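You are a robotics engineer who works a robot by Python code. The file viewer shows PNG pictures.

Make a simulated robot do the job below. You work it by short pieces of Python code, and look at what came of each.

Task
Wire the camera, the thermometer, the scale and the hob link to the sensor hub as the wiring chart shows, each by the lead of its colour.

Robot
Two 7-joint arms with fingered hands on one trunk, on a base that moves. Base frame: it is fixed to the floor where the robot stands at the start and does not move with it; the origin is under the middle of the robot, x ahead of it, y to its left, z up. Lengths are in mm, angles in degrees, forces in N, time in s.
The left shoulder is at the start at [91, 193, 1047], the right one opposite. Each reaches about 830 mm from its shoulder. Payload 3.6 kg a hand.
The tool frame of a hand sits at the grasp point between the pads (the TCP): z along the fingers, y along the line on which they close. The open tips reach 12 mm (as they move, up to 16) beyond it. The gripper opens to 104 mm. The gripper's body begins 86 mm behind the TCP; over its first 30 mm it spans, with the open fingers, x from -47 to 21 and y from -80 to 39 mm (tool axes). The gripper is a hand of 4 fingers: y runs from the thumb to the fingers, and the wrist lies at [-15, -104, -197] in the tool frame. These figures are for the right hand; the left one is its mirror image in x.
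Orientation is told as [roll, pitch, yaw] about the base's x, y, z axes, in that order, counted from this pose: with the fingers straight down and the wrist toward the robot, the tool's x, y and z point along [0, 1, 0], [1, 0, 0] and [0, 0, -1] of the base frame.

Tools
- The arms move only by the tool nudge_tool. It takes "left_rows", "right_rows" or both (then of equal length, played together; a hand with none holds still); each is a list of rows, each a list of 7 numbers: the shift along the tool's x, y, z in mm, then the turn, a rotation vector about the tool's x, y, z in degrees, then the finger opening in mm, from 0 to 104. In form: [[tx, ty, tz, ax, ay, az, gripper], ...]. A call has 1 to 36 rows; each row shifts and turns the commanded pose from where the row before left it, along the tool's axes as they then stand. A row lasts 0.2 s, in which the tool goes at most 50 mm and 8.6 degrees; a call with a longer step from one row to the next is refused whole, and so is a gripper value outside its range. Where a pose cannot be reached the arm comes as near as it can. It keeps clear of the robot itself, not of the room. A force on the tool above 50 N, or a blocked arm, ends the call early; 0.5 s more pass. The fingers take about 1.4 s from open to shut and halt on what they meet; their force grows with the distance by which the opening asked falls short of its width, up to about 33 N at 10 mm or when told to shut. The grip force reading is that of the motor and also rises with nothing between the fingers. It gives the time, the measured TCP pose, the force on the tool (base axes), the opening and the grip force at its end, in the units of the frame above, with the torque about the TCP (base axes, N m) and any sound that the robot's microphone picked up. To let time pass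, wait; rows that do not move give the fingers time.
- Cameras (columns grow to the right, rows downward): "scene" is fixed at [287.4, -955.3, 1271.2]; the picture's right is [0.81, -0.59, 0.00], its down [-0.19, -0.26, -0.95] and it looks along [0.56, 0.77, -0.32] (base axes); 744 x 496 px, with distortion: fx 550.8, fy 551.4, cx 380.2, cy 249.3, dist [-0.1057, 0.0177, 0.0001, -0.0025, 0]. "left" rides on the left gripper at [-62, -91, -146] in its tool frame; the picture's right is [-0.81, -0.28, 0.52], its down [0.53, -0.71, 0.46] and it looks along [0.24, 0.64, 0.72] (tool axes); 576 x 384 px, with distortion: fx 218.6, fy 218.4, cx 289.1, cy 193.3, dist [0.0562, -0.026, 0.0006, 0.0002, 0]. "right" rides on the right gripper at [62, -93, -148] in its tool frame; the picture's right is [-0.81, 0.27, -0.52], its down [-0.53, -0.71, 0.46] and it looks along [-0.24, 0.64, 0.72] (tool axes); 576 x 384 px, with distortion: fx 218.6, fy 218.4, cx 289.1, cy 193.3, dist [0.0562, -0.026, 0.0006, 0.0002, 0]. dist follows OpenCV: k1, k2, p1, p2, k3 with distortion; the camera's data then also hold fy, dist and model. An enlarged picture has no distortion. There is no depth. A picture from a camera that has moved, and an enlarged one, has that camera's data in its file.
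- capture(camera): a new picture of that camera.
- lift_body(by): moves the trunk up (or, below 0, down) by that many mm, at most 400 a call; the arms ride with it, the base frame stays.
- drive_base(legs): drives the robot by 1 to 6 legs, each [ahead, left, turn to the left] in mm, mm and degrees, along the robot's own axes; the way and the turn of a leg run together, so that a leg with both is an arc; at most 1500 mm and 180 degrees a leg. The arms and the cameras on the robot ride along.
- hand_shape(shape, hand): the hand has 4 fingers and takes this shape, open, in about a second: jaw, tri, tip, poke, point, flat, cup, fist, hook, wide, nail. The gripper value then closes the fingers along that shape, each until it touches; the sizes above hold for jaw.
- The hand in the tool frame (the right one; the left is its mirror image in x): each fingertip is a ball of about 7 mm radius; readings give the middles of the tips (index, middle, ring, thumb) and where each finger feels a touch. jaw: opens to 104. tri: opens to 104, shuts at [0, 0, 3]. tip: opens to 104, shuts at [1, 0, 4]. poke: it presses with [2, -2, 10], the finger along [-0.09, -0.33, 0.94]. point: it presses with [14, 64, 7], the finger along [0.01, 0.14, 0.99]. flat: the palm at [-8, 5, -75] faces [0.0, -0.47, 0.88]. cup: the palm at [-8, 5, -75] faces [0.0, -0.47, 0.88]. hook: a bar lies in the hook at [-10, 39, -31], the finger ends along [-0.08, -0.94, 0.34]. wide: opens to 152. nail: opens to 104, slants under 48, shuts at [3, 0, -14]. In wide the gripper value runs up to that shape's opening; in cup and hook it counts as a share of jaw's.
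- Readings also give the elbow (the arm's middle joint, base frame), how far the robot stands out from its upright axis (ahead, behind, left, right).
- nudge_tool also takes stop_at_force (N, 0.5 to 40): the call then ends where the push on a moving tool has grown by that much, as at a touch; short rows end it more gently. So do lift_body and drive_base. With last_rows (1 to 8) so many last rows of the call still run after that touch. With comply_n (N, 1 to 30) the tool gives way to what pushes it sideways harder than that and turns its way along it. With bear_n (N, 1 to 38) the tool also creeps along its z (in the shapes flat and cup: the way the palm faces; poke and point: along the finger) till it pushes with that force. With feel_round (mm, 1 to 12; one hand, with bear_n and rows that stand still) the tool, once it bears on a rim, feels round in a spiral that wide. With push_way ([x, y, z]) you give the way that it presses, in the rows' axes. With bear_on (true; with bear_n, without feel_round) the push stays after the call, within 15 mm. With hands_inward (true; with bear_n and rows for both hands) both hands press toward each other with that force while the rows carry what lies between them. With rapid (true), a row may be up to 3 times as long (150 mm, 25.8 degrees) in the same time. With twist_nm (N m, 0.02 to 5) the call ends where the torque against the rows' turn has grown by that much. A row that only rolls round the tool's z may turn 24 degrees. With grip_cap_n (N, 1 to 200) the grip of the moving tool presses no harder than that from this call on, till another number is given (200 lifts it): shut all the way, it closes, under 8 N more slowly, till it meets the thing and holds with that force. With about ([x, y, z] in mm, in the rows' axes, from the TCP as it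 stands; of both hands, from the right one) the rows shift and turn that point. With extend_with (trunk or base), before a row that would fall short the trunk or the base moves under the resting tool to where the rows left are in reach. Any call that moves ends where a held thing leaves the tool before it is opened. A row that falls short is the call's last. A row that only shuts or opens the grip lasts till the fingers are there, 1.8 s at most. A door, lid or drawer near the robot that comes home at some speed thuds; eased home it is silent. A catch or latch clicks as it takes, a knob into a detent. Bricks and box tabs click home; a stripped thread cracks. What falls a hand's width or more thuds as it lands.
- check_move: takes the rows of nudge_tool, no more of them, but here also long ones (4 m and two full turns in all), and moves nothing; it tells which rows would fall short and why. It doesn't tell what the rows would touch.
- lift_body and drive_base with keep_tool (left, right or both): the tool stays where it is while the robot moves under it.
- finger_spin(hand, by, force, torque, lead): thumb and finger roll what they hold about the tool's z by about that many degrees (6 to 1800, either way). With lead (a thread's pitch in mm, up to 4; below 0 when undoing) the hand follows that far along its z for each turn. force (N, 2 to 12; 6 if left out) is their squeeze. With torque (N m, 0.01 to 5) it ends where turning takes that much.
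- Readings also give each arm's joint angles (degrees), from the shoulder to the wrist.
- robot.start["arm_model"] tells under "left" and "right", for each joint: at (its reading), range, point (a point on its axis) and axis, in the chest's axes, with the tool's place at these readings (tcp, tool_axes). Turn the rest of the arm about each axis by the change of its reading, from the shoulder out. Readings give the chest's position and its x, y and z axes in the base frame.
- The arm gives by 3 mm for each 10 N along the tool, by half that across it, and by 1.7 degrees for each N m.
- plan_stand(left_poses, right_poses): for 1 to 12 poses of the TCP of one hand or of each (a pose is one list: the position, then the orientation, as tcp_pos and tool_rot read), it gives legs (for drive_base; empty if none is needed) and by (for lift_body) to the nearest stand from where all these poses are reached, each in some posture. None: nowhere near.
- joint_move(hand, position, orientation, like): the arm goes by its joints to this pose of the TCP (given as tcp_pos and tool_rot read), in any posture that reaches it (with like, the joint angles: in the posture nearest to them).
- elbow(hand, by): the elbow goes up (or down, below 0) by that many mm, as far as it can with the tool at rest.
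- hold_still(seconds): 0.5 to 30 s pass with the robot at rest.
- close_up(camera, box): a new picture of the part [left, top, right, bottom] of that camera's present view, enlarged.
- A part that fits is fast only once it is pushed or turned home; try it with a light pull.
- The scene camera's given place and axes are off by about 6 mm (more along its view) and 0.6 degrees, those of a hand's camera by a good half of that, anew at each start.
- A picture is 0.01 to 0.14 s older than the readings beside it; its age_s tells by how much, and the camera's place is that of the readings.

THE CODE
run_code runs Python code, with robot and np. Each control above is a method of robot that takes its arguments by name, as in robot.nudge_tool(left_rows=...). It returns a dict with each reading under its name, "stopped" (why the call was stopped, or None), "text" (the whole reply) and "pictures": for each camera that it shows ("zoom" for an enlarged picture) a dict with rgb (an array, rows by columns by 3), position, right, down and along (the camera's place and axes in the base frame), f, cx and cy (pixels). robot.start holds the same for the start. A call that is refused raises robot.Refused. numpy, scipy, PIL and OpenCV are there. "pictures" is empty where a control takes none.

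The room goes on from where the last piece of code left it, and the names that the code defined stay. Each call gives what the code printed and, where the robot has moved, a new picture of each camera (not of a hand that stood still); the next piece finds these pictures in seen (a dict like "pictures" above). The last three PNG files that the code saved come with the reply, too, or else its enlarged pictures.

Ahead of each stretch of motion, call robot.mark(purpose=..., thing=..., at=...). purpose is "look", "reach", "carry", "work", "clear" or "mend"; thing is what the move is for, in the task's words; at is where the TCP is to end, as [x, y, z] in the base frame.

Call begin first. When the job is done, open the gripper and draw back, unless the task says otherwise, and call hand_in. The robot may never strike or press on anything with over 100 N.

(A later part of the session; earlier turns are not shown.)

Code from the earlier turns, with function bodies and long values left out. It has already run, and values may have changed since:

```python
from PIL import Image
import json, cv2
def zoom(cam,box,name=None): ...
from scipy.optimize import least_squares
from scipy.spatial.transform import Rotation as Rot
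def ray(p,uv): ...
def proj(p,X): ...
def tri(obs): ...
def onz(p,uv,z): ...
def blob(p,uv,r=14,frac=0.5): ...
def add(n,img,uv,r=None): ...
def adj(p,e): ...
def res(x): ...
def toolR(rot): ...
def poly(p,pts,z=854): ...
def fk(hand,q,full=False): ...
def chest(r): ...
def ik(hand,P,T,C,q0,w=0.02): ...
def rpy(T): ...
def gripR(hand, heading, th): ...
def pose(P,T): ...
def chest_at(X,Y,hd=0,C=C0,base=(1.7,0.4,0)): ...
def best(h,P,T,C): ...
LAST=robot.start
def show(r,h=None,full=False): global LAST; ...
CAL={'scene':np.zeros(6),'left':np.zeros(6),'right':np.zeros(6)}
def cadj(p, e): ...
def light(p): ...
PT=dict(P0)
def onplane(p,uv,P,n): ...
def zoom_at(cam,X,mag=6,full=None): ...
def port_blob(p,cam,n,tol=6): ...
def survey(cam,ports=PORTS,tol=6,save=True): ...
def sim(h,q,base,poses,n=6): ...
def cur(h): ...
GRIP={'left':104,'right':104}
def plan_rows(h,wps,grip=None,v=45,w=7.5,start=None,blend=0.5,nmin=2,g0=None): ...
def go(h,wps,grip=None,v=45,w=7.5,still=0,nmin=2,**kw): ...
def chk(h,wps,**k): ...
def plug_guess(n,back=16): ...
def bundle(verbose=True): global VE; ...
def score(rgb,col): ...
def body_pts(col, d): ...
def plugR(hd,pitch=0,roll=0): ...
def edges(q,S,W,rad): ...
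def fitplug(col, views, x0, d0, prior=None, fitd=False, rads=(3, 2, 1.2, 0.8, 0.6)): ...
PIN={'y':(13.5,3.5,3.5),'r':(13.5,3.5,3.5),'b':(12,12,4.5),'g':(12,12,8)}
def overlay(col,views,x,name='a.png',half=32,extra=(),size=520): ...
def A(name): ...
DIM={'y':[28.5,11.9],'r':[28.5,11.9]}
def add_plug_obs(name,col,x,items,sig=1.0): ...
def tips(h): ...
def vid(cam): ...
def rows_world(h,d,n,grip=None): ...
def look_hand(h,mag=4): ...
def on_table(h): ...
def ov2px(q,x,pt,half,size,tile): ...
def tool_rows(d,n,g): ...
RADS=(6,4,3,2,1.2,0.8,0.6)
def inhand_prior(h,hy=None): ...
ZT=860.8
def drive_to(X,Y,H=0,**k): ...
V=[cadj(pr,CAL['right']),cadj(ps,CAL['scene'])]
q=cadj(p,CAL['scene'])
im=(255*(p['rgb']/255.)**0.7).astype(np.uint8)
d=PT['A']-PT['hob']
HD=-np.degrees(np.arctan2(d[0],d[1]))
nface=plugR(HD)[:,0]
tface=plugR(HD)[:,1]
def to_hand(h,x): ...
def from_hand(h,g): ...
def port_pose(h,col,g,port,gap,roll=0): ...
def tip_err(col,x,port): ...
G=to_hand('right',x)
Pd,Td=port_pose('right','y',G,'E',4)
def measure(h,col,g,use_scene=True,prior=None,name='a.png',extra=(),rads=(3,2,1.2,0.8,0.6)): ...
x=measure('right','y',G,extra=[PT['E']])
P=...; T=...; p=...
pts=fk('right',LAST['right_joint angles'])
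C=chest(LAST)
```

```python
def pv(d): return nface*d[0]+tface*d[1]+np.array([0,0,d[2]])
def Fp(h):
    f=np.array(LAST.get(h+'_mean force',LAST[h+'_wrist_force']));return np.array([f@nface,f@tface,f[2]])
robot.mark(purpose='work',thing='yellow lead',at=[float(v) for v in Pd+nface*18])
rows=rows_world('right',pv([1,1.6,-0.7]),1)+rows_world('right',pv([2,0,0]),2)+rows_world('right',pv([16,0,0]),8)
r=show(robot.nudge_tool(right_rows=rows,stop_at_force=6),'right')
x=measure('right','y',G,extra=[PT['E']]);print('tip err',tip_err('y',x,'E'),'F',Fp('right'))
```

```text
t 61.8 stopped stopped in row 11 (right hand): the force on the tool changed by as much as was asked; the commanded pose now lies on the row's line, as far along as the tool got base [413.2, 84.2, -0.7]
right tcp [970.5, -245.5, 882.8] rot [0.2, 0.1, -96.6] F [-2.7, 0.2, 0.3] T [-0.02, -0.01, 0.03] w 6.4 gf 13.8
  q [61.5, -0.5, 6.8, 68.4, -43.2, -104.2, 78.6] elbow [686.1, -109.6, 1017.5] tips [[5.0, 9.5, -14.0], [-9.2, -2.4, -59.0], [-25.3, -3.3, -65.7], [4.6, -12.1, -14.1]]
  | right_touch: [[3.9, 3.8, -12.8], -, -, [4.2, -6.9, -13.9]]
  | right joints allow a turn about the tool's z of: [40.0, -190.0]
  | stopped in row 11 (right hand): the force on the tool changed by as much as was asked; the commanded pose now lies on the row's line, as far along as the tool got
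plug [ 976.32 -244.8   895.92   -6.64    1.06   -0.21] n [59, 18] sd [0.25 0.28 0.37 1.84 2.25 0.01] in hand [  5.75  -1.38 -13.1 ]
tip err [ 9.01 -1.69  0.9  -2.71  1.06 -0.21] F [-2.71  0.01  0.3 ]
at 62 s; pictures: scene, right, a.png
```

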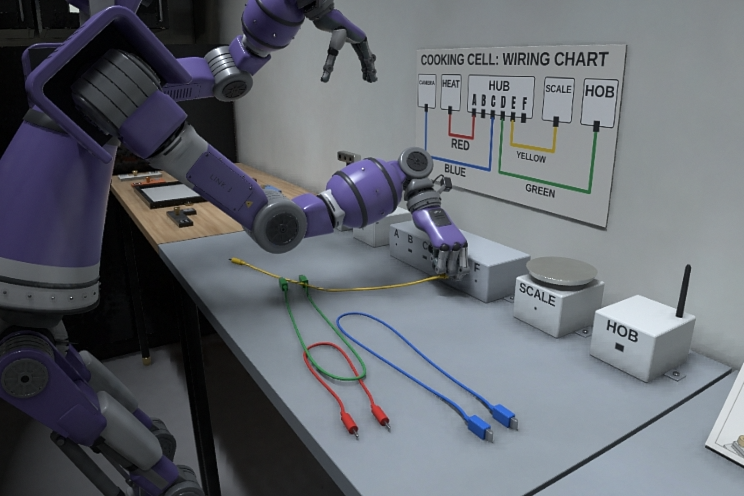

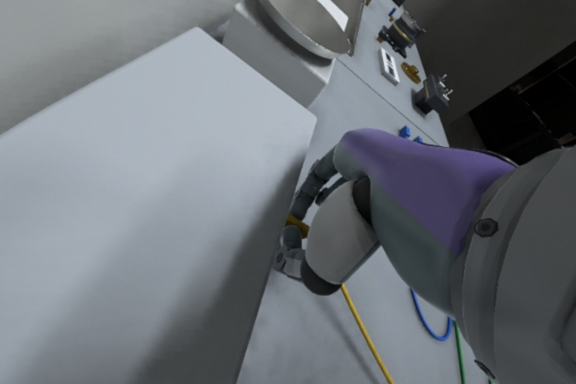

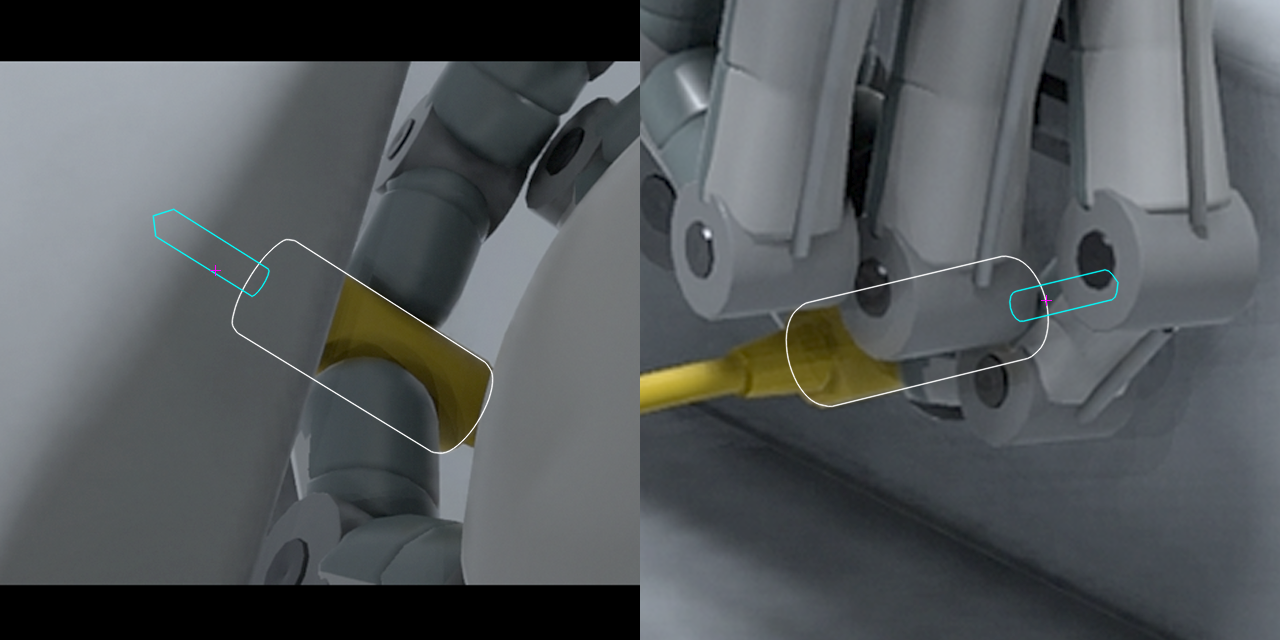

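```python
P,T=cur('right');way=[float(v) for v in T.T@nface]
r=show(robot.nudge_tool(right_rows=[[0,0,0,0,0,0,0]]*6,bear_n=12,push_way=way),'right')
x=measure('right','y',G,extra=[PT['E']]);print('tip err',tip_err('y',x,'E'),'F',Fp('right'))
```

```text
t 63.3 stopped None base [413.1, 84.2, -0.7]
right tcp [972.7, -245.1, 881.3] rot [0.1, 0.1, -96.9] F [-11.0, 0.9, 0.5] T [0.0, -0.17, 0.0] w 6.4 gf 14.2
  q [62.3, -0.5, 6.9, 66.8, -43.3, -103.8, 79.3] elbow [688.4, -108.8, 1022.8] tips [[5.0, 9.5, -14.0], [-9.2, -2.4, -59.0], [-25.3, -3.3, -65.7], [3.4, -12.8, -15.2]]
  | left_mean force: [-0.09, 0.08, 0.04]
  | right_mean force: [-7.54, 0.38, 0.44]
  | right_touch: [[4.0, 4.2, -13.1], -, -, [3.4, -6.5, -13.8]]
  | right joints allow a turn about the tool's z of: [40.0, -180.0]
plug [ 978.69 -244.27  895.02   -6.07    3.07   -0.2 ] n [48, 15] sd [0.31 0.34 0.46 2.27 2.78 0.01] in hand [  5.87  -1.57 -13.71]
tip err [11.32 -0.71  1.   -2.15  3.07 -0.2 ] F [-7.55 -0.14  0.44]
at 63 s; pictures: scene, a.png
```

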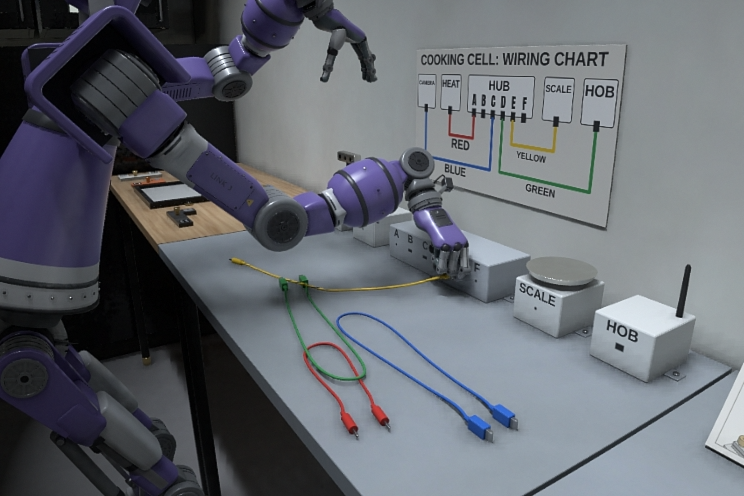

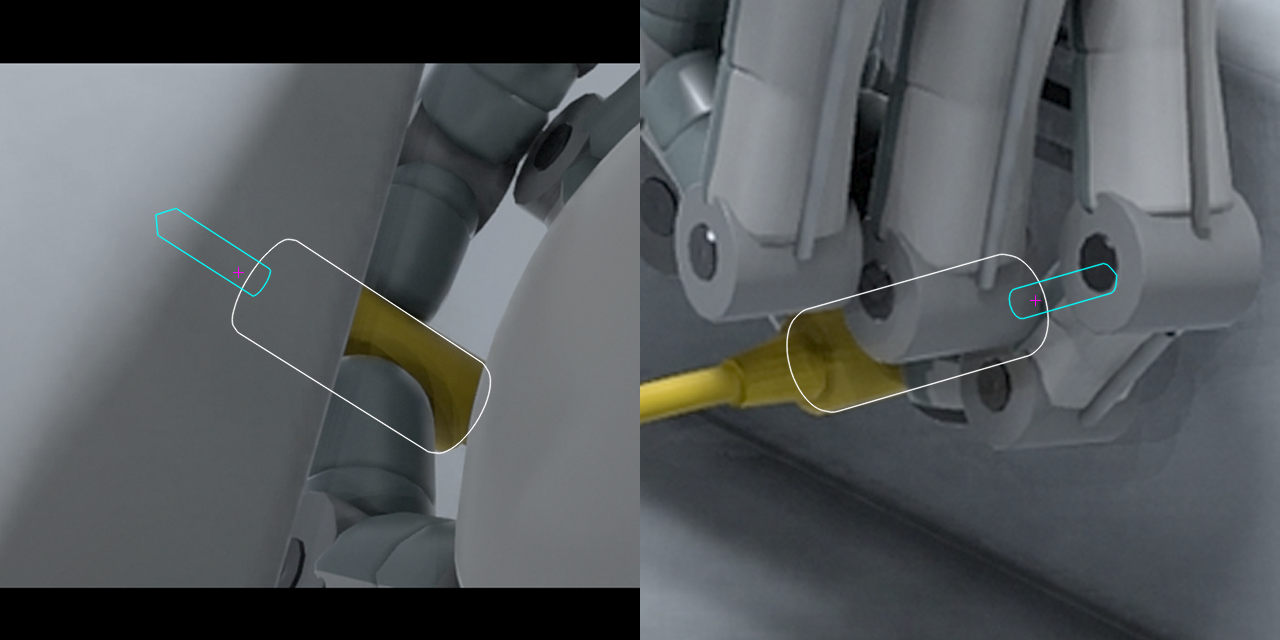

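```python
r=show(robot.nudge_tool(right_rows=[[0,0,0,0,0,0,0]]*7,bear_n=18,push_way=way,grip_cap_n=20),'right')
x=measure('right','y',G,extra=[PT['E']]);print('tip err',tip_err('y',x,'E'),'F',Fp('right'))
```

```text
t 64.9 stopped None base [413.1, 84.2, -0.7]
right tcp [979.2, -245.3, 881.9] rot [0.1, 0.2, -96.9] F [-13.1, 0.0, 1.1] T [0.01, -0.22, 0.01] w 6.2 gf 19.6
  q [63.9, -0.3, 7.0, 63.9, -43.2, -102.9, 80.1] elbow [695.8, -110.2, 1028.1] tips [[4.5, 8.9, -13.7], [-9.2, -2.4, -59.0], [-25.3, -3.3, -65.7], [0.9, -12.7, -14.9]]
  | left_mean force: [0.01, -0.12, 0.0]
  | right_mean force: [-10.09, 0.48, 1.36]
  | right_touch: [[1.4, 4.8, -11.9], -, -, [1.5, -7.4, -14.6]]
  | right joints allow a turn about the tool's z of: [30.0, -180.0]
  | heard: snap
plug [ 985.49 -244.31  895.39   -4.44    0.56   -0.1 ] n [32, 13] sd [0.28 0.63 0.54 3.65 3.12 0.01] in hand [  6.14  -1.79 -13.47]
tip err [18.15  0.52  0.13 -0.51  0.56 -0.1 ] F [-10.1   -0.21   1.36]
at 65 s; pictures: scene, right, a.png
```

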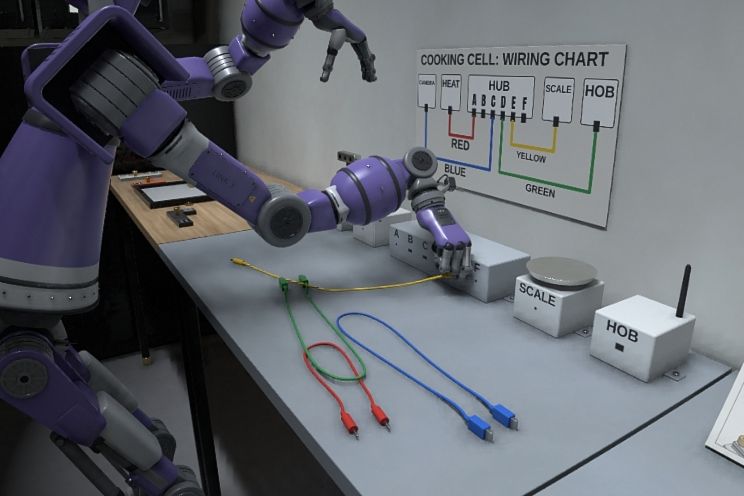

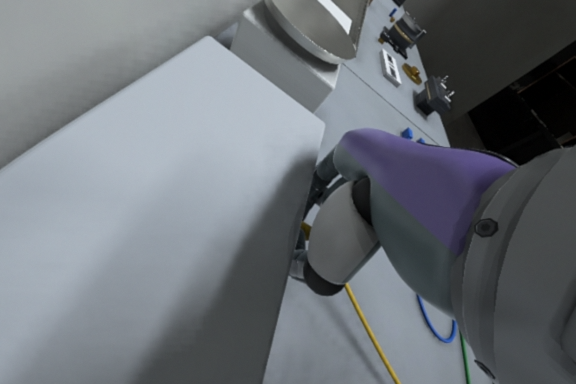

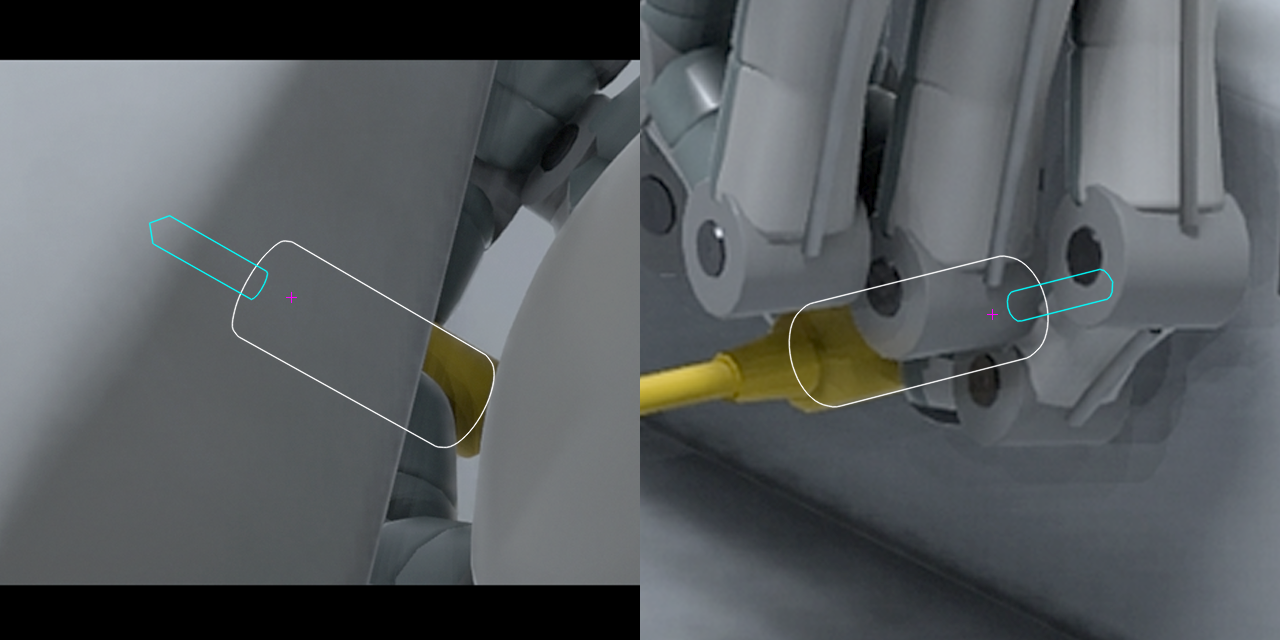

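```python
r=show(robot.nudge_tool(right_rows=[[0,0,0,0,0,0,0]]*5,bear_n=3,push_way=[-w for w in way]),'right')
c=PT['E']-nface*14.25
ps=zoom_at('scene',c,6);pr=zoom_at('right',c,5)
overlay('y',[cadj(pr,CAL['right']),cadj(ps,CAL['scene'])],np.r_[c,HD,0,0,DIM['y']],size=640)
```

```text
t 66.1 stopped None base [413.2, 84.2, -0.7]
right tcp [976.3, -246.0, 883.3] rot [0.3, 0.1, -96.5] F [5.5, -2.4, -0.7] T [0.02, 0.07, 0.04] w 6.1 gf 20.3
  q [62.6, -0.5, 6.9, 66.6, -43.2, -103.5, 79.1] elbow [689.2, -106.8, 1022.2] tips [[4.5, 8.9, -13.7], [-9.2, -2.4, -59.0], [-25.3, -3.3, -65.7], [2.5, -12.1, -14.8]]
  | left_mean force: [-0.23, 0.0, 0.06]
  | right_mean force: [-0.44, -1.27, 0.2]
  | right_touch: [[2.0, 4.2, -12.5], -, -, [3.0, -6.7, -13.8]]
  | right joints allow a turn about the tool's z of: [40.0, -180.0]
at 66 s; pictures: scene, a.png
```

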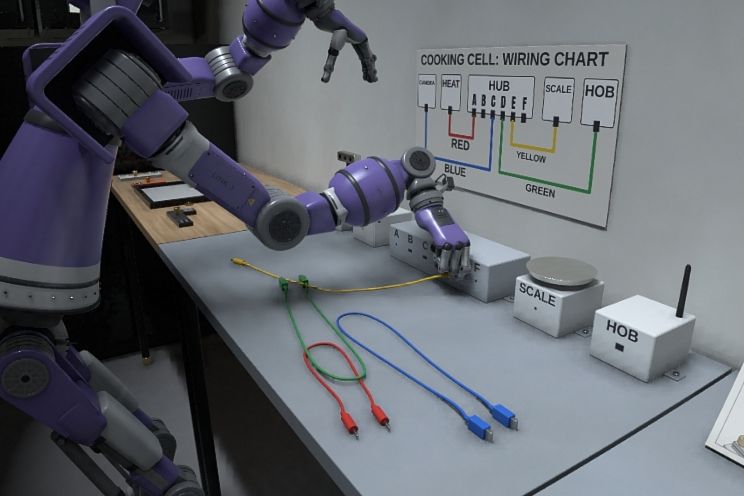

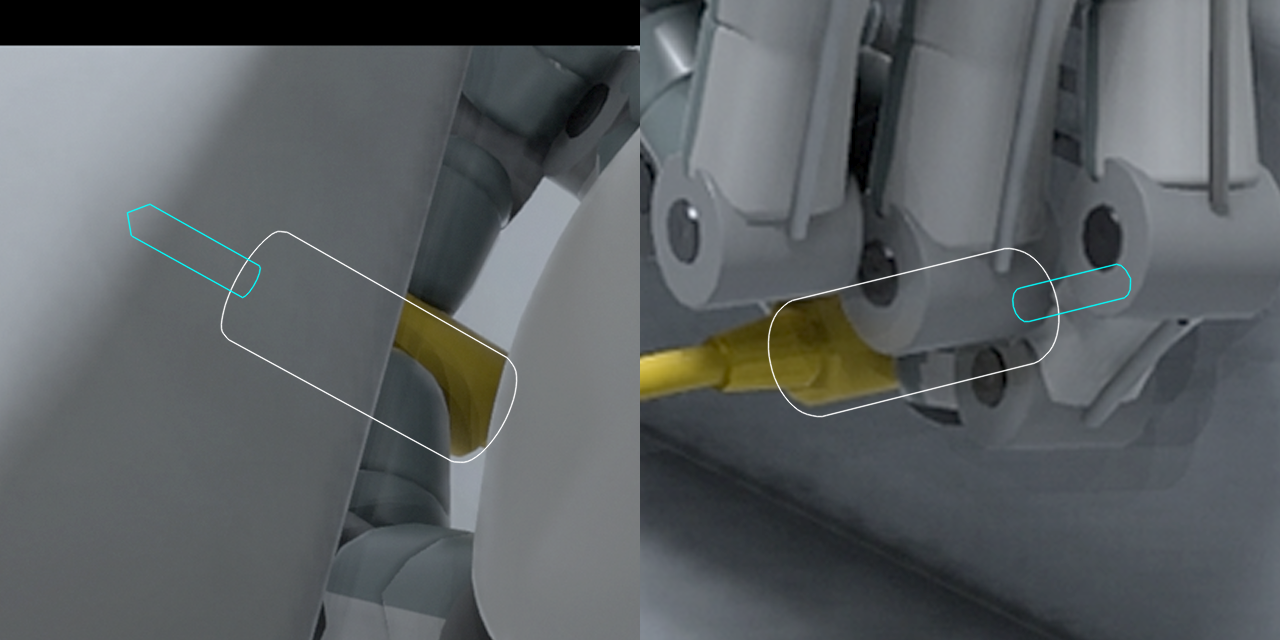

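```python
sc=cadj(seen['scene'],CAL['scene']);c0=onz(sc,(237,261),ZT+6)
ps=zoom_at('scene',c0,6);V=[cadj(ps,CAL['scene'])]
x=fitplug('y',V,np.r_[c0,105,0,0],DIM['y'],prior=on_table(6),rads=RADS);print(x,fitplug.n,fitplug.sd);overlay('y',V,x,half=50)
xp=x.copy()
def pick_pose(h,x,height,back=3.5,side=0):
    # nail tips lie at tool x=+-2.8; nails touch the table at TCP z = ZT-7.3
    T=gripR(h,x[3],0);a=plugR(x[3])[:,0];P=x[:3]-a*(2.8+back)+T[:,1]*side;P[2]=ZT-7.3+height;return P,T
Pp,Tp=pick_pose('right',xp,45)
P,T=cur('right')
wps=[(P+pv([-4,0,22]),T),(P+pv([-60,30,50]),gripR('right',5,0)),(Pp+[50,-70,25],gripR('right',xp[3]-25,0)),(Pp,Tp)]
chk('right',wps+[pick_pose('right',xp,0)],grip=24)
q=sim('right',np.array(LAST['right_joint angles']),LAST['robot x, y, heading'],[('w%d'%i,w[0],w[1]) for i,w in enumerate(wps+[pick_pose('right',xp,0)])],n=2)
```

```text
[714.2  136.59 866.8  107.96   0.07  -0.    28.5   11.9 ] [59] [0.26 0.64 0.2  1.07 0.43 0.01]
every row is in reach
right fingertips at the last pose, as now bent (base frame): [[722.0, 138.0, 867.0], [716.0, 123.0, 912.0], [719.0, 107.0, 919.0], [703.0, 131.0, 868.0]]
[413.2, 84.2, -0.7] w0 maxerr 0.0 minmargin 9 [  63.   -2.    7.   70.  -45. -106.   76.] elbow [ 691. -107. 1026.] min z 1025
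[413.2, 84.2, -0.7] w1 maxerr 0.0 minmargin 3 [  52.   -5.    3.   95.  -47. -112.   59.] elbow [645. -89. 986.] min z 986
[413.2, 84.2, -0.7] w2 maxerr 0.0 minmargin 3 [  22.   -3.  -40.  135.  -29. -107.   30.] elbow [490. -75. 928.] min z 928
[413.2, 84.2, -0.7] w3 maxerr 0.0 minmargin 9 [ 19.   1. -50. 134. -20. -98.  22.] elbow [466. -91. 926.] min z 926
[413.2, 84.2, -0.7] w4 maxerr 0.0 minmargin 13 [ 16.   5. -50. 129. -19. -89.  26.] elbow [ 449. -112.  925.] min z 925
at 66 s; pictures: scene, a.png
```

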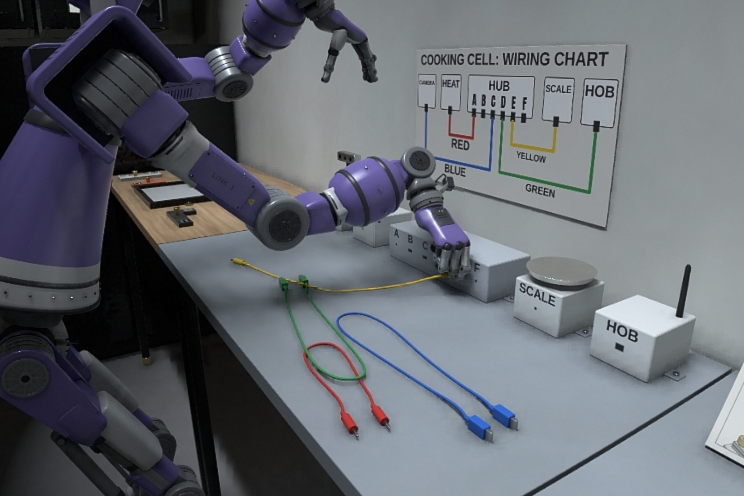

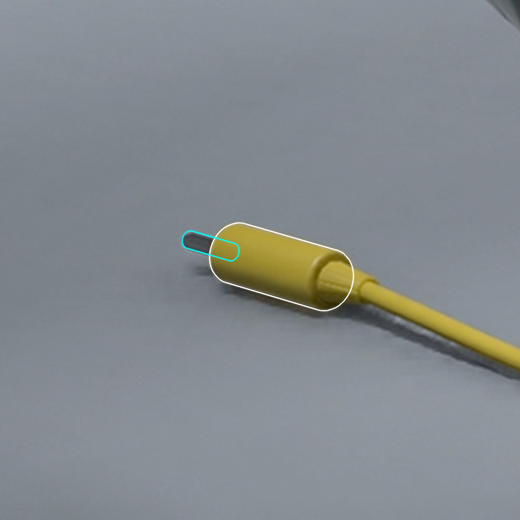

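```python
robot.mark(purpose='clear',thing='yellow lead',at=[float(v) for v in wps[0][0]])
r=show(robot.nudge_tool(right_rows=[[0,0,0,0,0,0,24]]),'right');GRIP['right']=24
Pp,Tp=pick_pose('right',xp,18)
robot.mark(purpose='reach',thing='yellow lead',at=[float(v) for v in Pp-[0,0,18]])
P,T=cur('right')
r=go('right',[(P+pv([-5,0,26]),T),(P+pv([-60,30,50]),gripR('right',5,0)),(Pp+[50,-70,45],gripR('right',xp[3]-25,0)),(Pp+[5,-5,18],Tp),(Pp,Tp)],v=40,w=7.5,still=1)
c=PT['E']-nface*14.25
ps=zoom_at('scene',c,6);V=[cadj(ps,CAL['scene'])]
xe=fitplug('y',V,np.r_[c,HD,0,0],DIM['y'],prior=lambda x:[(x[:3]-c)@tface/0.2,(x[3]-HD)/1],rads=RADS);print(tip_err('y',xe,'E'));overlay('y',V,xe,'b.png')
V=[cadj(zoom_at('right',xp[:3],5),CAL['right']),cadj(zoom_at('scene',xp[:3],6),CAL['scene'])]
x=fitplug('y',V,xp[:6],DIM['y'],prior=on_table(6),rads=RADS);print(x,fitplug.n);overlay('y',V,x,extra=tips('right')[[0,3]])
```

```text
t 68.0 stopped None base [413.1, 84.2, -0.7]
right tcp [975.8, -245.5, 883.4] rot [0.3, 0.1, -96.5] F [0.0, -0.4, 0.9] T [0.01, 0.02, -0.01] w 23.9 gf 0.1
  q [62.6, -0.5, 6.9, 66.5, -43.2, -103.5, 79.1] elbow [689.2, -106.8, 1022.2] tips [[2.6, 18.4, -14.4], [-9.0, -2.6, -48.2], [-25.1, -6.8, -55.5], [1.7, -19.6, -14.6]]
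  | left_mean force: [0.08, 0.06, -0.17]
  | right_mean force: [0.45, -0.33, 0.23]
  | right joints allow a turn about the tool's z of: [40.0, -180.0]
t 72.2 stopped None base [413.1, 84.2, -0.7]
right tcp [714.3, 130.0, 872.0] rot [0.1, 0.1, 17.9] F [-0.2, 0.4, 0.1] T [0.01, 0.03, -0.01] w 23.9 gf 0.0
  q [18.6, 5.4, -51.5, 131.7, -18.2, -93.7, 27.3] elbow [465.2, -113.4, 921.8] tips [[2.6, 18.4, -14.4], [-9.0, -2.6, -48.2], [-25.1, -6.8, -55.5], [1.7, -19.6, -14.6]]
  | right joints allow a turn about the tool's z of: [10.0, -270.0]
[14.1  -0.09  0.09 -0.19 -0.35 -0.  ]
[714.49 138.88 866.66 108.42   0.04   0.    28.5   11.9 ] [97, 43]
at 72 s; pictures: scene, right, b.png, a.png
```

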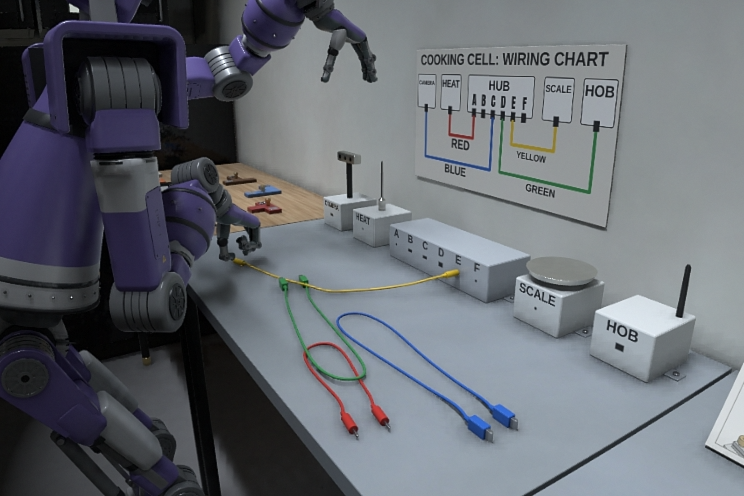

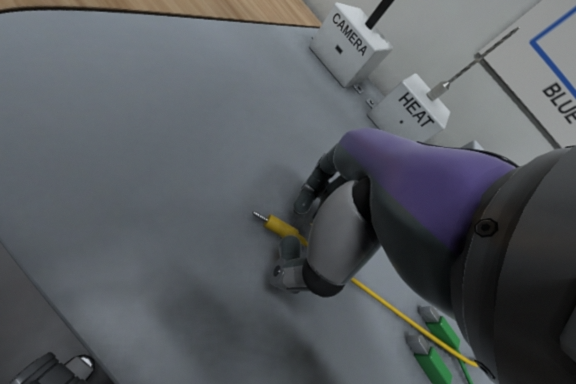

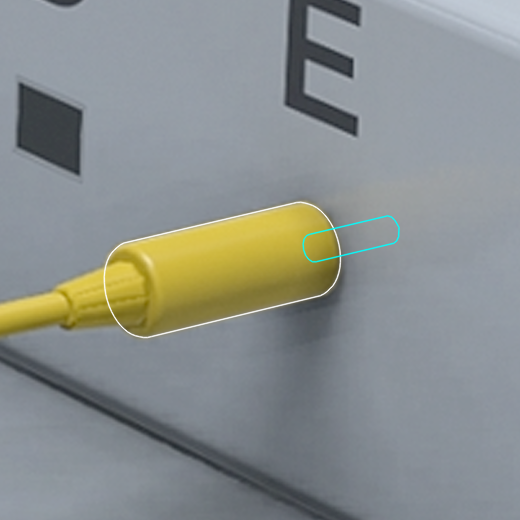

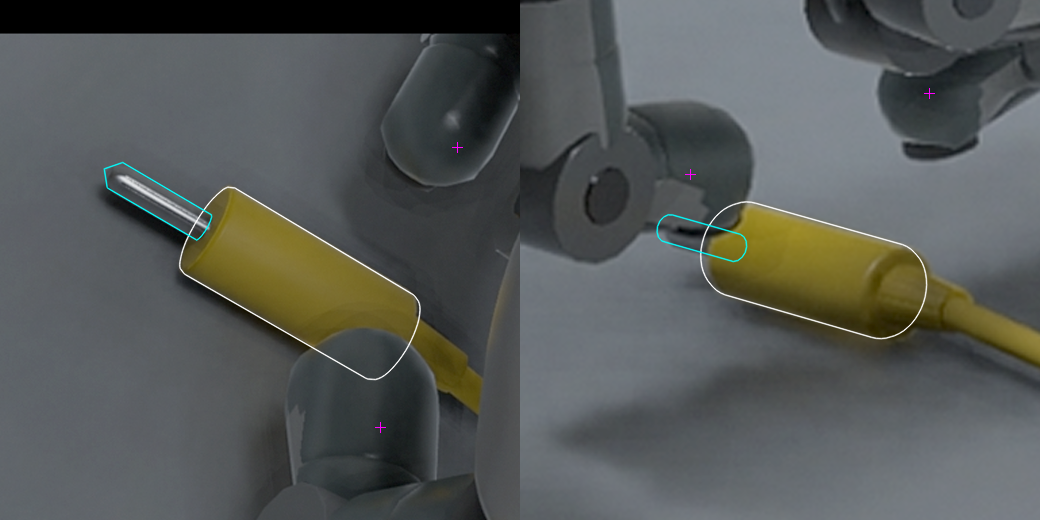

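```python
def pinch(h,x,op,back=5,side=0,cap=18):
    Pp,Tp=pick_pose(h,x,1.0,back,side)
    rows=plan_rows(h,[(Pp,Tp)],grip=op,v=9,w=6)
    robot.nudge_tool(**{h+'_rows':rows})
    r=show(robot.nudge_tool(**{h+'_rows':[[0,0,0,0,0,0,op]]*4},bear_n=3),h)
    r=show(robot.nudge_tool(**{h+'_rows':[[0,0,0,0,0,0,0]]},bear_n=3,grip_cap_n=5),h);GRIP[h]=0
xp=x.copy()
pinch('right',xp,24)
P,T=cur('right')
pr=zoom_at('right',P+T@[10,0,-12],5);V=[cadj(pr,CAL['right'])]
x=fitplug('y',V,np.r_[P+T@[7.5,-1,-13],xp[3],0,0],DIM['y'],prior=on_table(6),rads=RADS);print(x,T.T@(x[:3]-P));overlay('y',V,x)
wps=[(P+[0,0,25],T),([735,160,985],T),([820,195,985],gripR('right',95,0))]
chk('right',wps)
```

```text
t 74.2 stopped None base [413.2, 84.2, -0.7]
right tcp [718.7, 132.2, 851.8] rot [0.2, -0.1, 18.3] F [0.0, -0.5, 5.3] T [0.04, -0.02, -0.03] w 24.3 gf 0.0
  q [17.6, 6.8, -51.0, 128.8, -17.6, -89.1, 28.2] elbow [459.1, -121.7, 923.8] tips [[2.5, 19.3, -13.9], [-9.1, -3.1, -47.8], [-25.1, -6.8, -55.5], [1.7, -19.6, -14.6]]
  | left_mean force: [0.05, -0.31, -0.06]
  | right_mean force: [0.36, -0.16, 2.06]
  | right_touch: [[5.7, 14.7, -7.0], -, -, [2.0, -19.6, -6.6]]
  | right joints allow a turn about the tool's z of: [10.0, -270.0]
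t 74.9 stopped None base [413.2, 84.2, -0.7]
right tcp [719.0, 132.2, 852.0] rot [0.2, -0.1, 18.3] F [0.6, 0.2, 2.3] T [0.02, -0.03, 0.01] w 14.8 gf 0.0
  q [17.7, 6.7, -51.0, 128.8, -17.5, -89.1, 28.1] elbow [459.1, -121.7, 923.8] tips [[2.1, 13.8, -14.1], [-9.1, -3.1, -47.8], [-25.1, -6.8, -55.5], [1.6, -15.2, -15.5]]
  | right_touch: [[5.5, 15.4, -7.2], -, -, -]
  | right joints allow a turn about the tool's z of: [10.0, -270.0]
[714.34 139.66 866.78 109.35   0.03   0.    28.5   11.9 ] [  8.59  -2.06 -14.75]
every row is in reach
right fingertips at the last pose, as now bent (base frame): [[829.0, 200.0, 998.0], [815.0, 187.0, 1032.0], [813.0, 170.0, 1040.0], [805.0, 197.0, 999.0]]
at 75 s; pictures: scene, right, a.png
```

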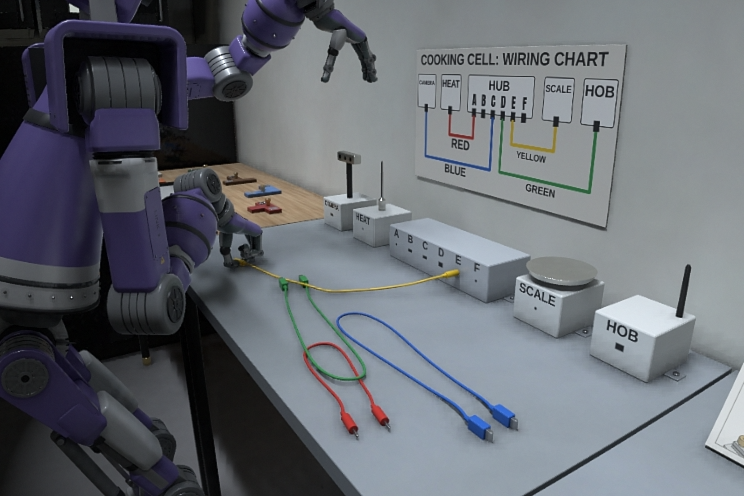

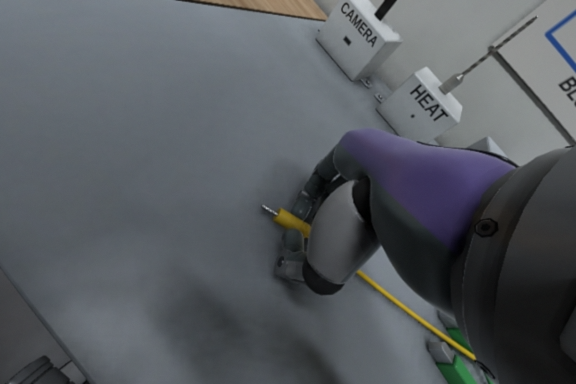

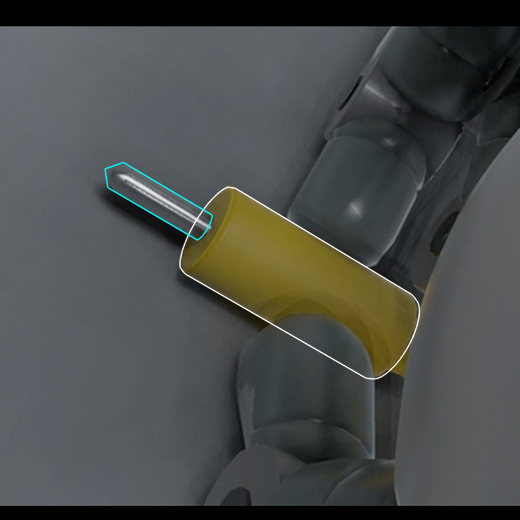

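```python
def pinch(h,x,op,back=5,side=0):
    Pp,Tp=pick_pose(h,x,0.5,back,side)
    rows=plan_rows(h,[(Pp,Tp)],grip=op,v=9,w=6)
    robot.nudge_tool(**{h+'_rows':rows})
    r=robot.nudge_tool(**{h+'_rows':[[0,0,0,0,0,0,op]]*3},bear_n=3);print('touch',r[h+'_tcp_pos'],r.get(h+'_mean force'),r.get(h+'_touch'))
    r=show(robot.nudge_tool(**{h+'_rows':[[0,0,0,0,0,0,0]]*4},bear_n=3,grip_cap_n=5),h);GRIP[h]=0
r=show(robot.nudge_tool(right_rows=[[0,0,0,0,0,0,0]]*2,bear_n=3,grip_cap_n=5),'right')
assert r['right_grip_force']>3 and r['right_width']>6
P,T=cur('right')
robot.mark(purpose='carry',thing='yellow lead',at=[955,-441,883])
rows=[[0,0,0,0,0,0,0]]+tool_rows([0,0,-16],2,0)+plan_rows('right',[([735,160,985],T),([820,195,985],gripR('right',95,0))],start=(P+[0,0,16],T),v=30,grip=0)
r=show(robot.nudge_tool(right_rows=rows,grip_cap_n=17),'right')
p=robot.close_up(camera='scene',box=[230,180,480,345])
```

```text
t 76.1 stopped None base [413.2, 84.2, -0.7]
right tcp [718.8, 132.3, 852.0] rot [0.2, -0.1, 18.3] F [1.1, 0.2, 3.0] T [0.05, -0.02, 0.01] w 8.5 gf 5.2
  q [17.7, 6.7, -51.0, 128.8, -17.5, -89.2, 28.1] elbow [459.1, -121.7, 923.8] tips [[4.4, 10.8, -14.5], [-8.4, -3.9, -54.0], [-25.1, -8.1, -62.3], [1.9, -13.0, -16.0]]
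  | left_mean force: [0.23, 0.32, 0.17]
  | right_mean force: [0.7, -0.3, 2.59]
  | right_touch: [[5.4, 9.3, -10.6], -, -, [3.1, -7.3, -13.5]]
  | right joints allow a turn about the tool's z of: [10.0, -270.0]
t 79.0 stopped None base [413.1, 84.2, -0.7]
right tcp [818.1, 197.4, 985.4] rot [-0.5, 0.2, 5.2] F [-0.6, 0.1, 0.1] T [-0.01, -0.01, 0.04] w 6.2 gf 16.8
  q [49.2, -13.8, -50.1, 112.6, -14.9, -114.5, 38.0] elbow [618.8, -13.4, 982.4] tips [[3.9, 9.0, -13.8], [-8.2, -1.1, -58.6], [-24.3, -4.1, -66.5], [3.1, -11.0, -14.5]]
  | right_touch: [[2.4, 5.5, -12.8], -, -, [3.3, -7.3, -13.9]]
  | right joints allow a turn about the tool's z of: [0.0, -220.0]
at 79 s; pictures: scene, right, 258_zoom.png
```

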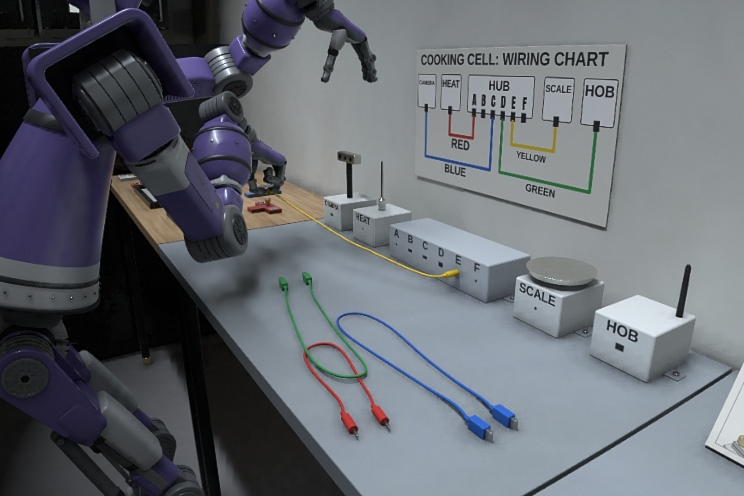

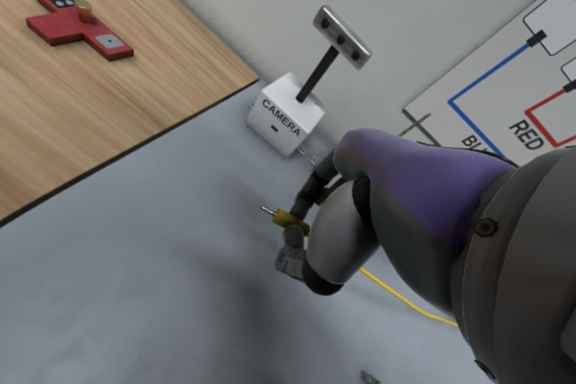

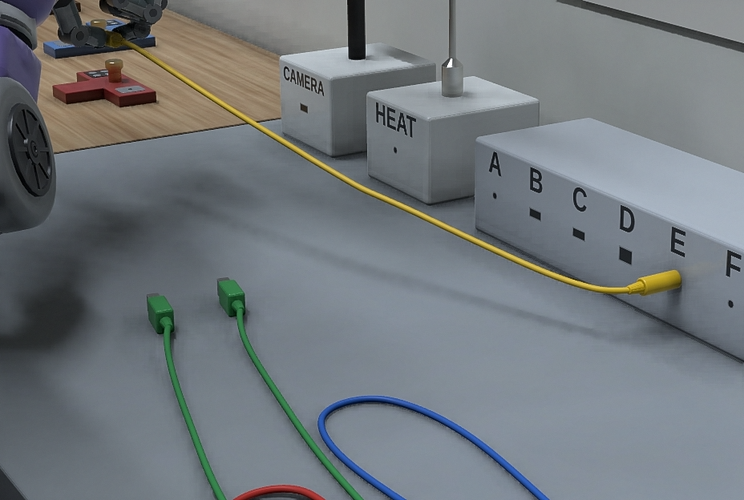

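```python
wps=[([885,80,965],gripR('right',65,0)),([900,-100,935],gripR('right',25,0)),([878,-270,900],gripR('right',-4.5,0))]
chk('right',wps)
r=go('right',wps,v=42,w=7.5)
r=drive_to(415,-82)
print(survey('right'));bundle(False);print(PT['scale'])
G=dict(c=np.array([7.5,-1.6,-12.5]),R=np.eye(3)@np.diag([1,-1,-1.]),d=np.array(DIM['y']))
x=measure('right','y',G,rads=RADS);G=to_hand('right',x)
```

```text
every row is in reach
right fingertips at the last pose, as now bent (base frame): [[886.0, -280.0, 912.0], [869.0, -269.0, 956.0], [853.0, -266.0, 964.0], [880.0, -261.0, 914.0]]
t 83.8 stopped None base [413.1, 84.2, -0.7]
right tcp [875.6, -271.4, 899.8] rot [0.3, 0.2, -94.8] F [0.4, 0.8, 0.0] T [0.01, -0.01, -0.02] w 6.1 gf 17.2
  q [45.3, 1.2, 9.3, 99.1, -43.1, -112.2, 64.7] elbow [618.8, -117.2, 963.7] tips [[3.9, 9.0, -13.8], [-8.2, -1.1, -58.6], [-24.3, -4.1, -66.5], [4.0, -12.0, -14.1]]
  | right_touch: [[3.7, 4.5, -13.3], -, -, [2.6, -7.1, -14.5]]
  | right joints allow a turn about the tool's z of: [130.0, -280.0]
t 86.3 stopped None base [417.6, -75.4, -0.2]
left tcp [962.3, -104.2, 1248.0] rot [-0.1, 0.1, -0.5] F [0.6, 0.3, 0.1] T [0.01, 0.01, 0.01] w 103.8 gf 0.1
  q [111.4, 5.5, -48.5, 83.9, 44.8, -114.9, 53.8] elbow [783.8, 118.2, 1257.1] tips [[-5.7, 57.8, 3.2], [10.3, 59.4, 3.9], [27.9, 59.6, 0.0], [0.0, -59.6, 1.7]]
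right tcp [878.1, -438.5, 898.8] rot [0.4, 0.3, -94.7] F [0.5, -0.1, -1.0] T [0.0, 0.0, 0.02] w 6.1 gf 17.1
  q [45.3, 1.2, 9.1, 99.0, -43.2, -112.1, 64.7] elbow [618.6, -285.8, 963.8] tips [[3.9, 9.0, -13.8], [-8.2, -1.1, -58.6], [-24.3, -4.1, -66.5], [4.0, -12.0, -14.1]]
  | right_touch: [[4.2, 4.9, -13.8], -, -, [3.2, -6.3, -14.7]]
2
[ 981.93 -442.37  895.61]
plug [ 886.32 -437.3   910.58  -10.83   -4.61    0.3 ] n [112, 15] sd [0.15 0.33 0.47 1.82 2.59 0.01] in hand [  8.18  -1.94 -11.72]
at 86 s; pictures: scene, right, left, survey_right.png, a.png
```

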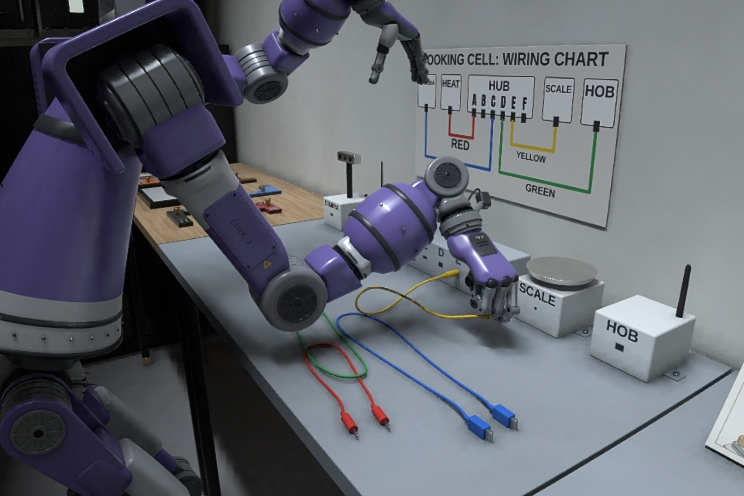

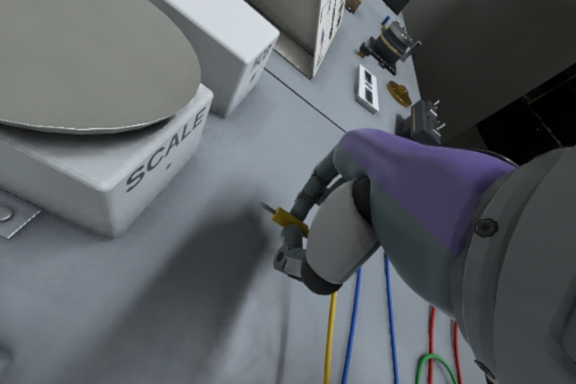

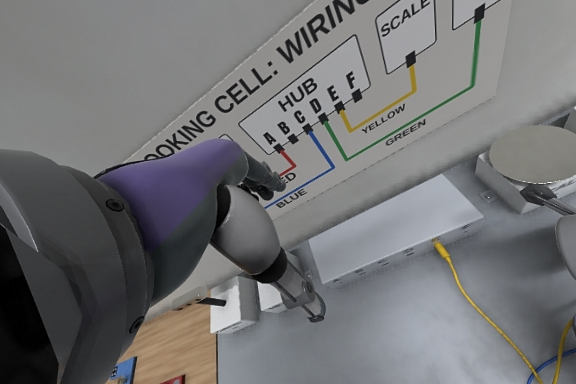

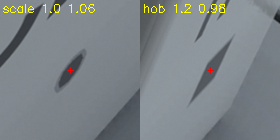

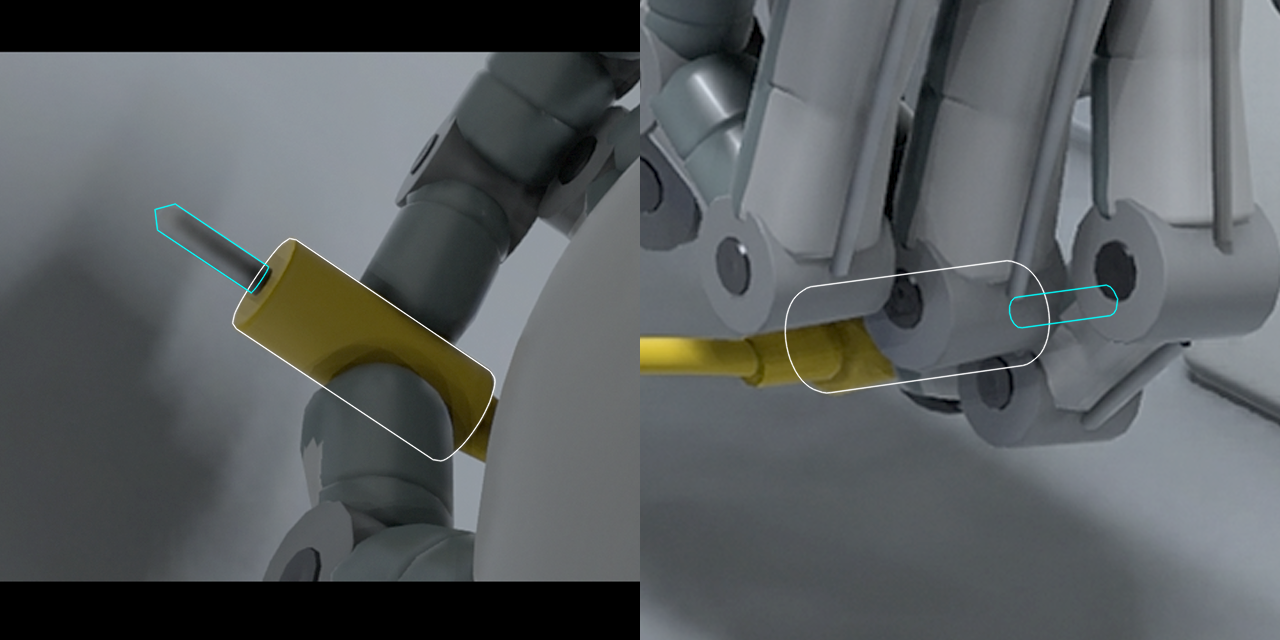

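```python
BOOT={'y':[11,4.1,2.9],'r':[11,4.1,2.9],'b':[11,4.1,2.9],'g':[11,4.1,2.9]}
def boot_pts(col,d,b=None):
    l,r0,r1=BOOT[col] if b is None else b;an=np.linspace(0,2*np.pi,32,endpoint=False)
    return np.concatenate([np.stack([np.full(32,-d[0]/2-xx),r*np.cos(an),r*np.sin(an)],1) for xx,r in((0,r0),(l,r1))])
def fitplug(col,views,x0,d0,prior=None,fitd=False,rads=(3,2,1.2,0.8,0.6),fitb=False):
    nd=len(d0);x=np.r_[x0[:6],d0,BOOT[col]].astype(float);Ss=[score(q['rgb'],col) for q in views];xs=x.copy()
    def world(x):
        R=plugR(*x[3:6]).T;return [x[:3]+body_pts(col,x[6:6+nd])@R,x[:3]+boot_pts(col,x[6:6+nd],x[6+nd:])@R]
    free=np.r_[np.ones(5,bool),col not in'yr',np.full(nd,fitd),np.full(3,fitb)]
    for rad in rads:
        Ws=world(x);Es=[]
        for iv,(q,S) in enumerate(zip(views,Ss)):
            sc=q['f']/((x[:3]-q['position'])@q['along'])
            for k,W in enumerate(Ws):
                if k==1 and rad>2.5: continue
                e=edges(q,S,W,max(int(rad*sc),2))
                if k==1 and e:
                    hull=cv2.convexHull(proj(q,Ws[0]).astype(np.float32));uv=proj(q,W)
                    e=[a for a in e if cv2.pointPolygonTest(hull,tuple(float(v) for v in uv[a[0]]*(1-a[2])+uv[a[1]]*a[2]),True)<-0.7*sc]
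                if e: Es.append((iv,k,sc,[np.array(a) for a in zip(*e)]))
        def f(y):
            z=x.copy();z[free]=y;Ws=world(z);r=[]
            for iv,k,sc,E in Es:
                uv=proj(views[iv],Ws[k]);c=uv[E[0]]*(1-E[2][:,None])+uv[E[1]]*E[2][:,None]
                e=((c-E[4])*E[3]).sum(1)/sc;s=rad*0.25
                r.append(np.sign(e)*np.sqrt(np.log1p((e/s)**2))*s/0.25*0.8)
            r.append((z[6:]-xs[6:])/2);r.append((z[:6]-xs[:6])/[15,15,15,20,20,20])
            if prior: r.append(np.array(prior(z)))
            return np.concatenate(r)
        s=least_squares(f,x[free],max_nfev=30);x[free]=s.x
    fitplug.n=[(a[0],a[1],len(a[3][0])) for a in Es];fitplug.E=Es;fitplug.boot=x[6+nd:]
    fitplug.sd=np.sqrt(np.diag(np.linalg.inv(s.jac.T@s.jac)))[:6]
    return x[:6+nd]
def overlay(col,views,x,name='a.png',half=32,extra=(),size=520):
    tiles=[];R=plugR(*x[3:6]);L=x[6];pl,pw,ph=PIN[col]
    for q in views:
        sc=q['f']/((x[:3]-q['position'])@q['along']);c=proj(q,x[:3]+R[:,0]*2);k=size/(2*half*sc)
        M=np.array([[k,0,size/2-k*c[0]],[0,k,size/2-k*c[1]]]);im=cv2.warpAffine(q['rgb'],M,(size,size),flags=cv2.INTER_CUBIC)
        im=(255*(im/255.)**0.65).astype(np.uint8)
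        tf=lambda X:np.round((np.atleast_2d(proj(q,X))*k+M[:,2])*8).astype(np.int32)
        for W in(body_pts(col,x[6:]),boot_pts(col,x[6:])): cv2.polylines(im,[cv2.convexHull(tf(x[:3]+W@R.T))],True,(255,255,255),1,cv2.LINE_AA,3)
        if col in'yr':
            ring=np.array([[0,np.cos(a),np.sin(a)] for a in np.linspace(0,6.283,24)]);pp=np.r_[ring*pw/2+[L/2,0,0],ring*pw/2+[L/2+pl-1.5,0,0],[[L/2+pl,0,0]]]
            fr=ring*(x[7]/2-0.6)+[L/2,0,0]
        else:
            pp=np.array([[L/2+a,b*pw/2,c_*ph/2] for a in(0,pl) for b in(1,-1) for c_ in(1,-1)]);fr=np.array([[L/2,b*(x[7]/2-.8),c_*(x[8]/2-.8)] for b,c_ in((1,1),(1,-1),(-1,-1),(-1,1))])
        cv2.polylines(im,[cv2.convexHull(tf(x[:3]+pp@R.T))],True,(0,255,255),1,cv2.LINE_AA,3)
        cv2.polylines(im,[tf(x[:3]+fr@R.T)],True,(255,120,255),1,cv2.LINE_AA,3)
        for X in extra: cv2.drawMarker(im,tuple(int(v) for v in tf(X)[0]//8),(255,0,255),0,10)
        tiles.append(im)
    Image.fromarray(np.concatenate(tiles,1)).save(name)
Vh=measure.V
c=PT['E']-nface*14.25
VE_=[cadj(zoom_at('scene',c,6),CAL['scene']),cadj(zoom_at('left',c,6),CAL['left'])]
xe=fitplug('y',VE_,np.r_[c,HD,0,0],DIM['y'],prior=lambda x:[(x[3]-HD)/0.5,x[4]/0.5],fitb=True,fitd=True);print(xe,fitplug.boot,fitplug.n,tip_err('y',xe,'E'));overlay('y',VE_,xe,'b.png')
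for k in BOOT: BOOT[k]=list(fitplug.boot)
for st in([-10.8,-4.6],[-5,0],[-4,4]):
    x0=x.copy();x0[3:5]=st
    xx=fitplug('y',Vh,x0,DIM['y'],prior=inhand_prior('right'));print(xx,fitplug.n,fitplug.sd)
overlay('y',Vh,xx,size=700)
```

```text
[ 980.64 -244.41  895.78   -4.89    0.15    0.     30.52   11.81] [10.07  4.03  2.67] [(0, 0, 67), (0, 1, 14), (1, 0, 72), (1, 1, 23)] [14.53 -0.09  0.08 -0.96  0.15  0.  ]
[ 886.5  -436.76  911.4    -7.58    0.12    0.3    28.5    11.9 ] [(0, 0, 112), (0, 1, 5), (1, 0, 15), (1, 1, 16)] [0.09 0.11 0.15 0.46 0.58]
[ 886.5  -436.76  911.4    -7.58    0.13    0.3    28.5    11.9 ] [(0, 0, 112), (0, 1, 5), (1, 0, 15), (1, 1, 16)] [0.09 0.11 0.15 0.46 0.58]
[ 886.5  -436.76  911.4    -7.57    0.13    0.3    28.5    11.9 ] [(0, 0, 112), (0, 1, 5), (1, 0, 15), (1, 1, 16)] [0.09 0.11 0.15 0.46 0.58]
at 86 s; pictures: b.png, a.png
```

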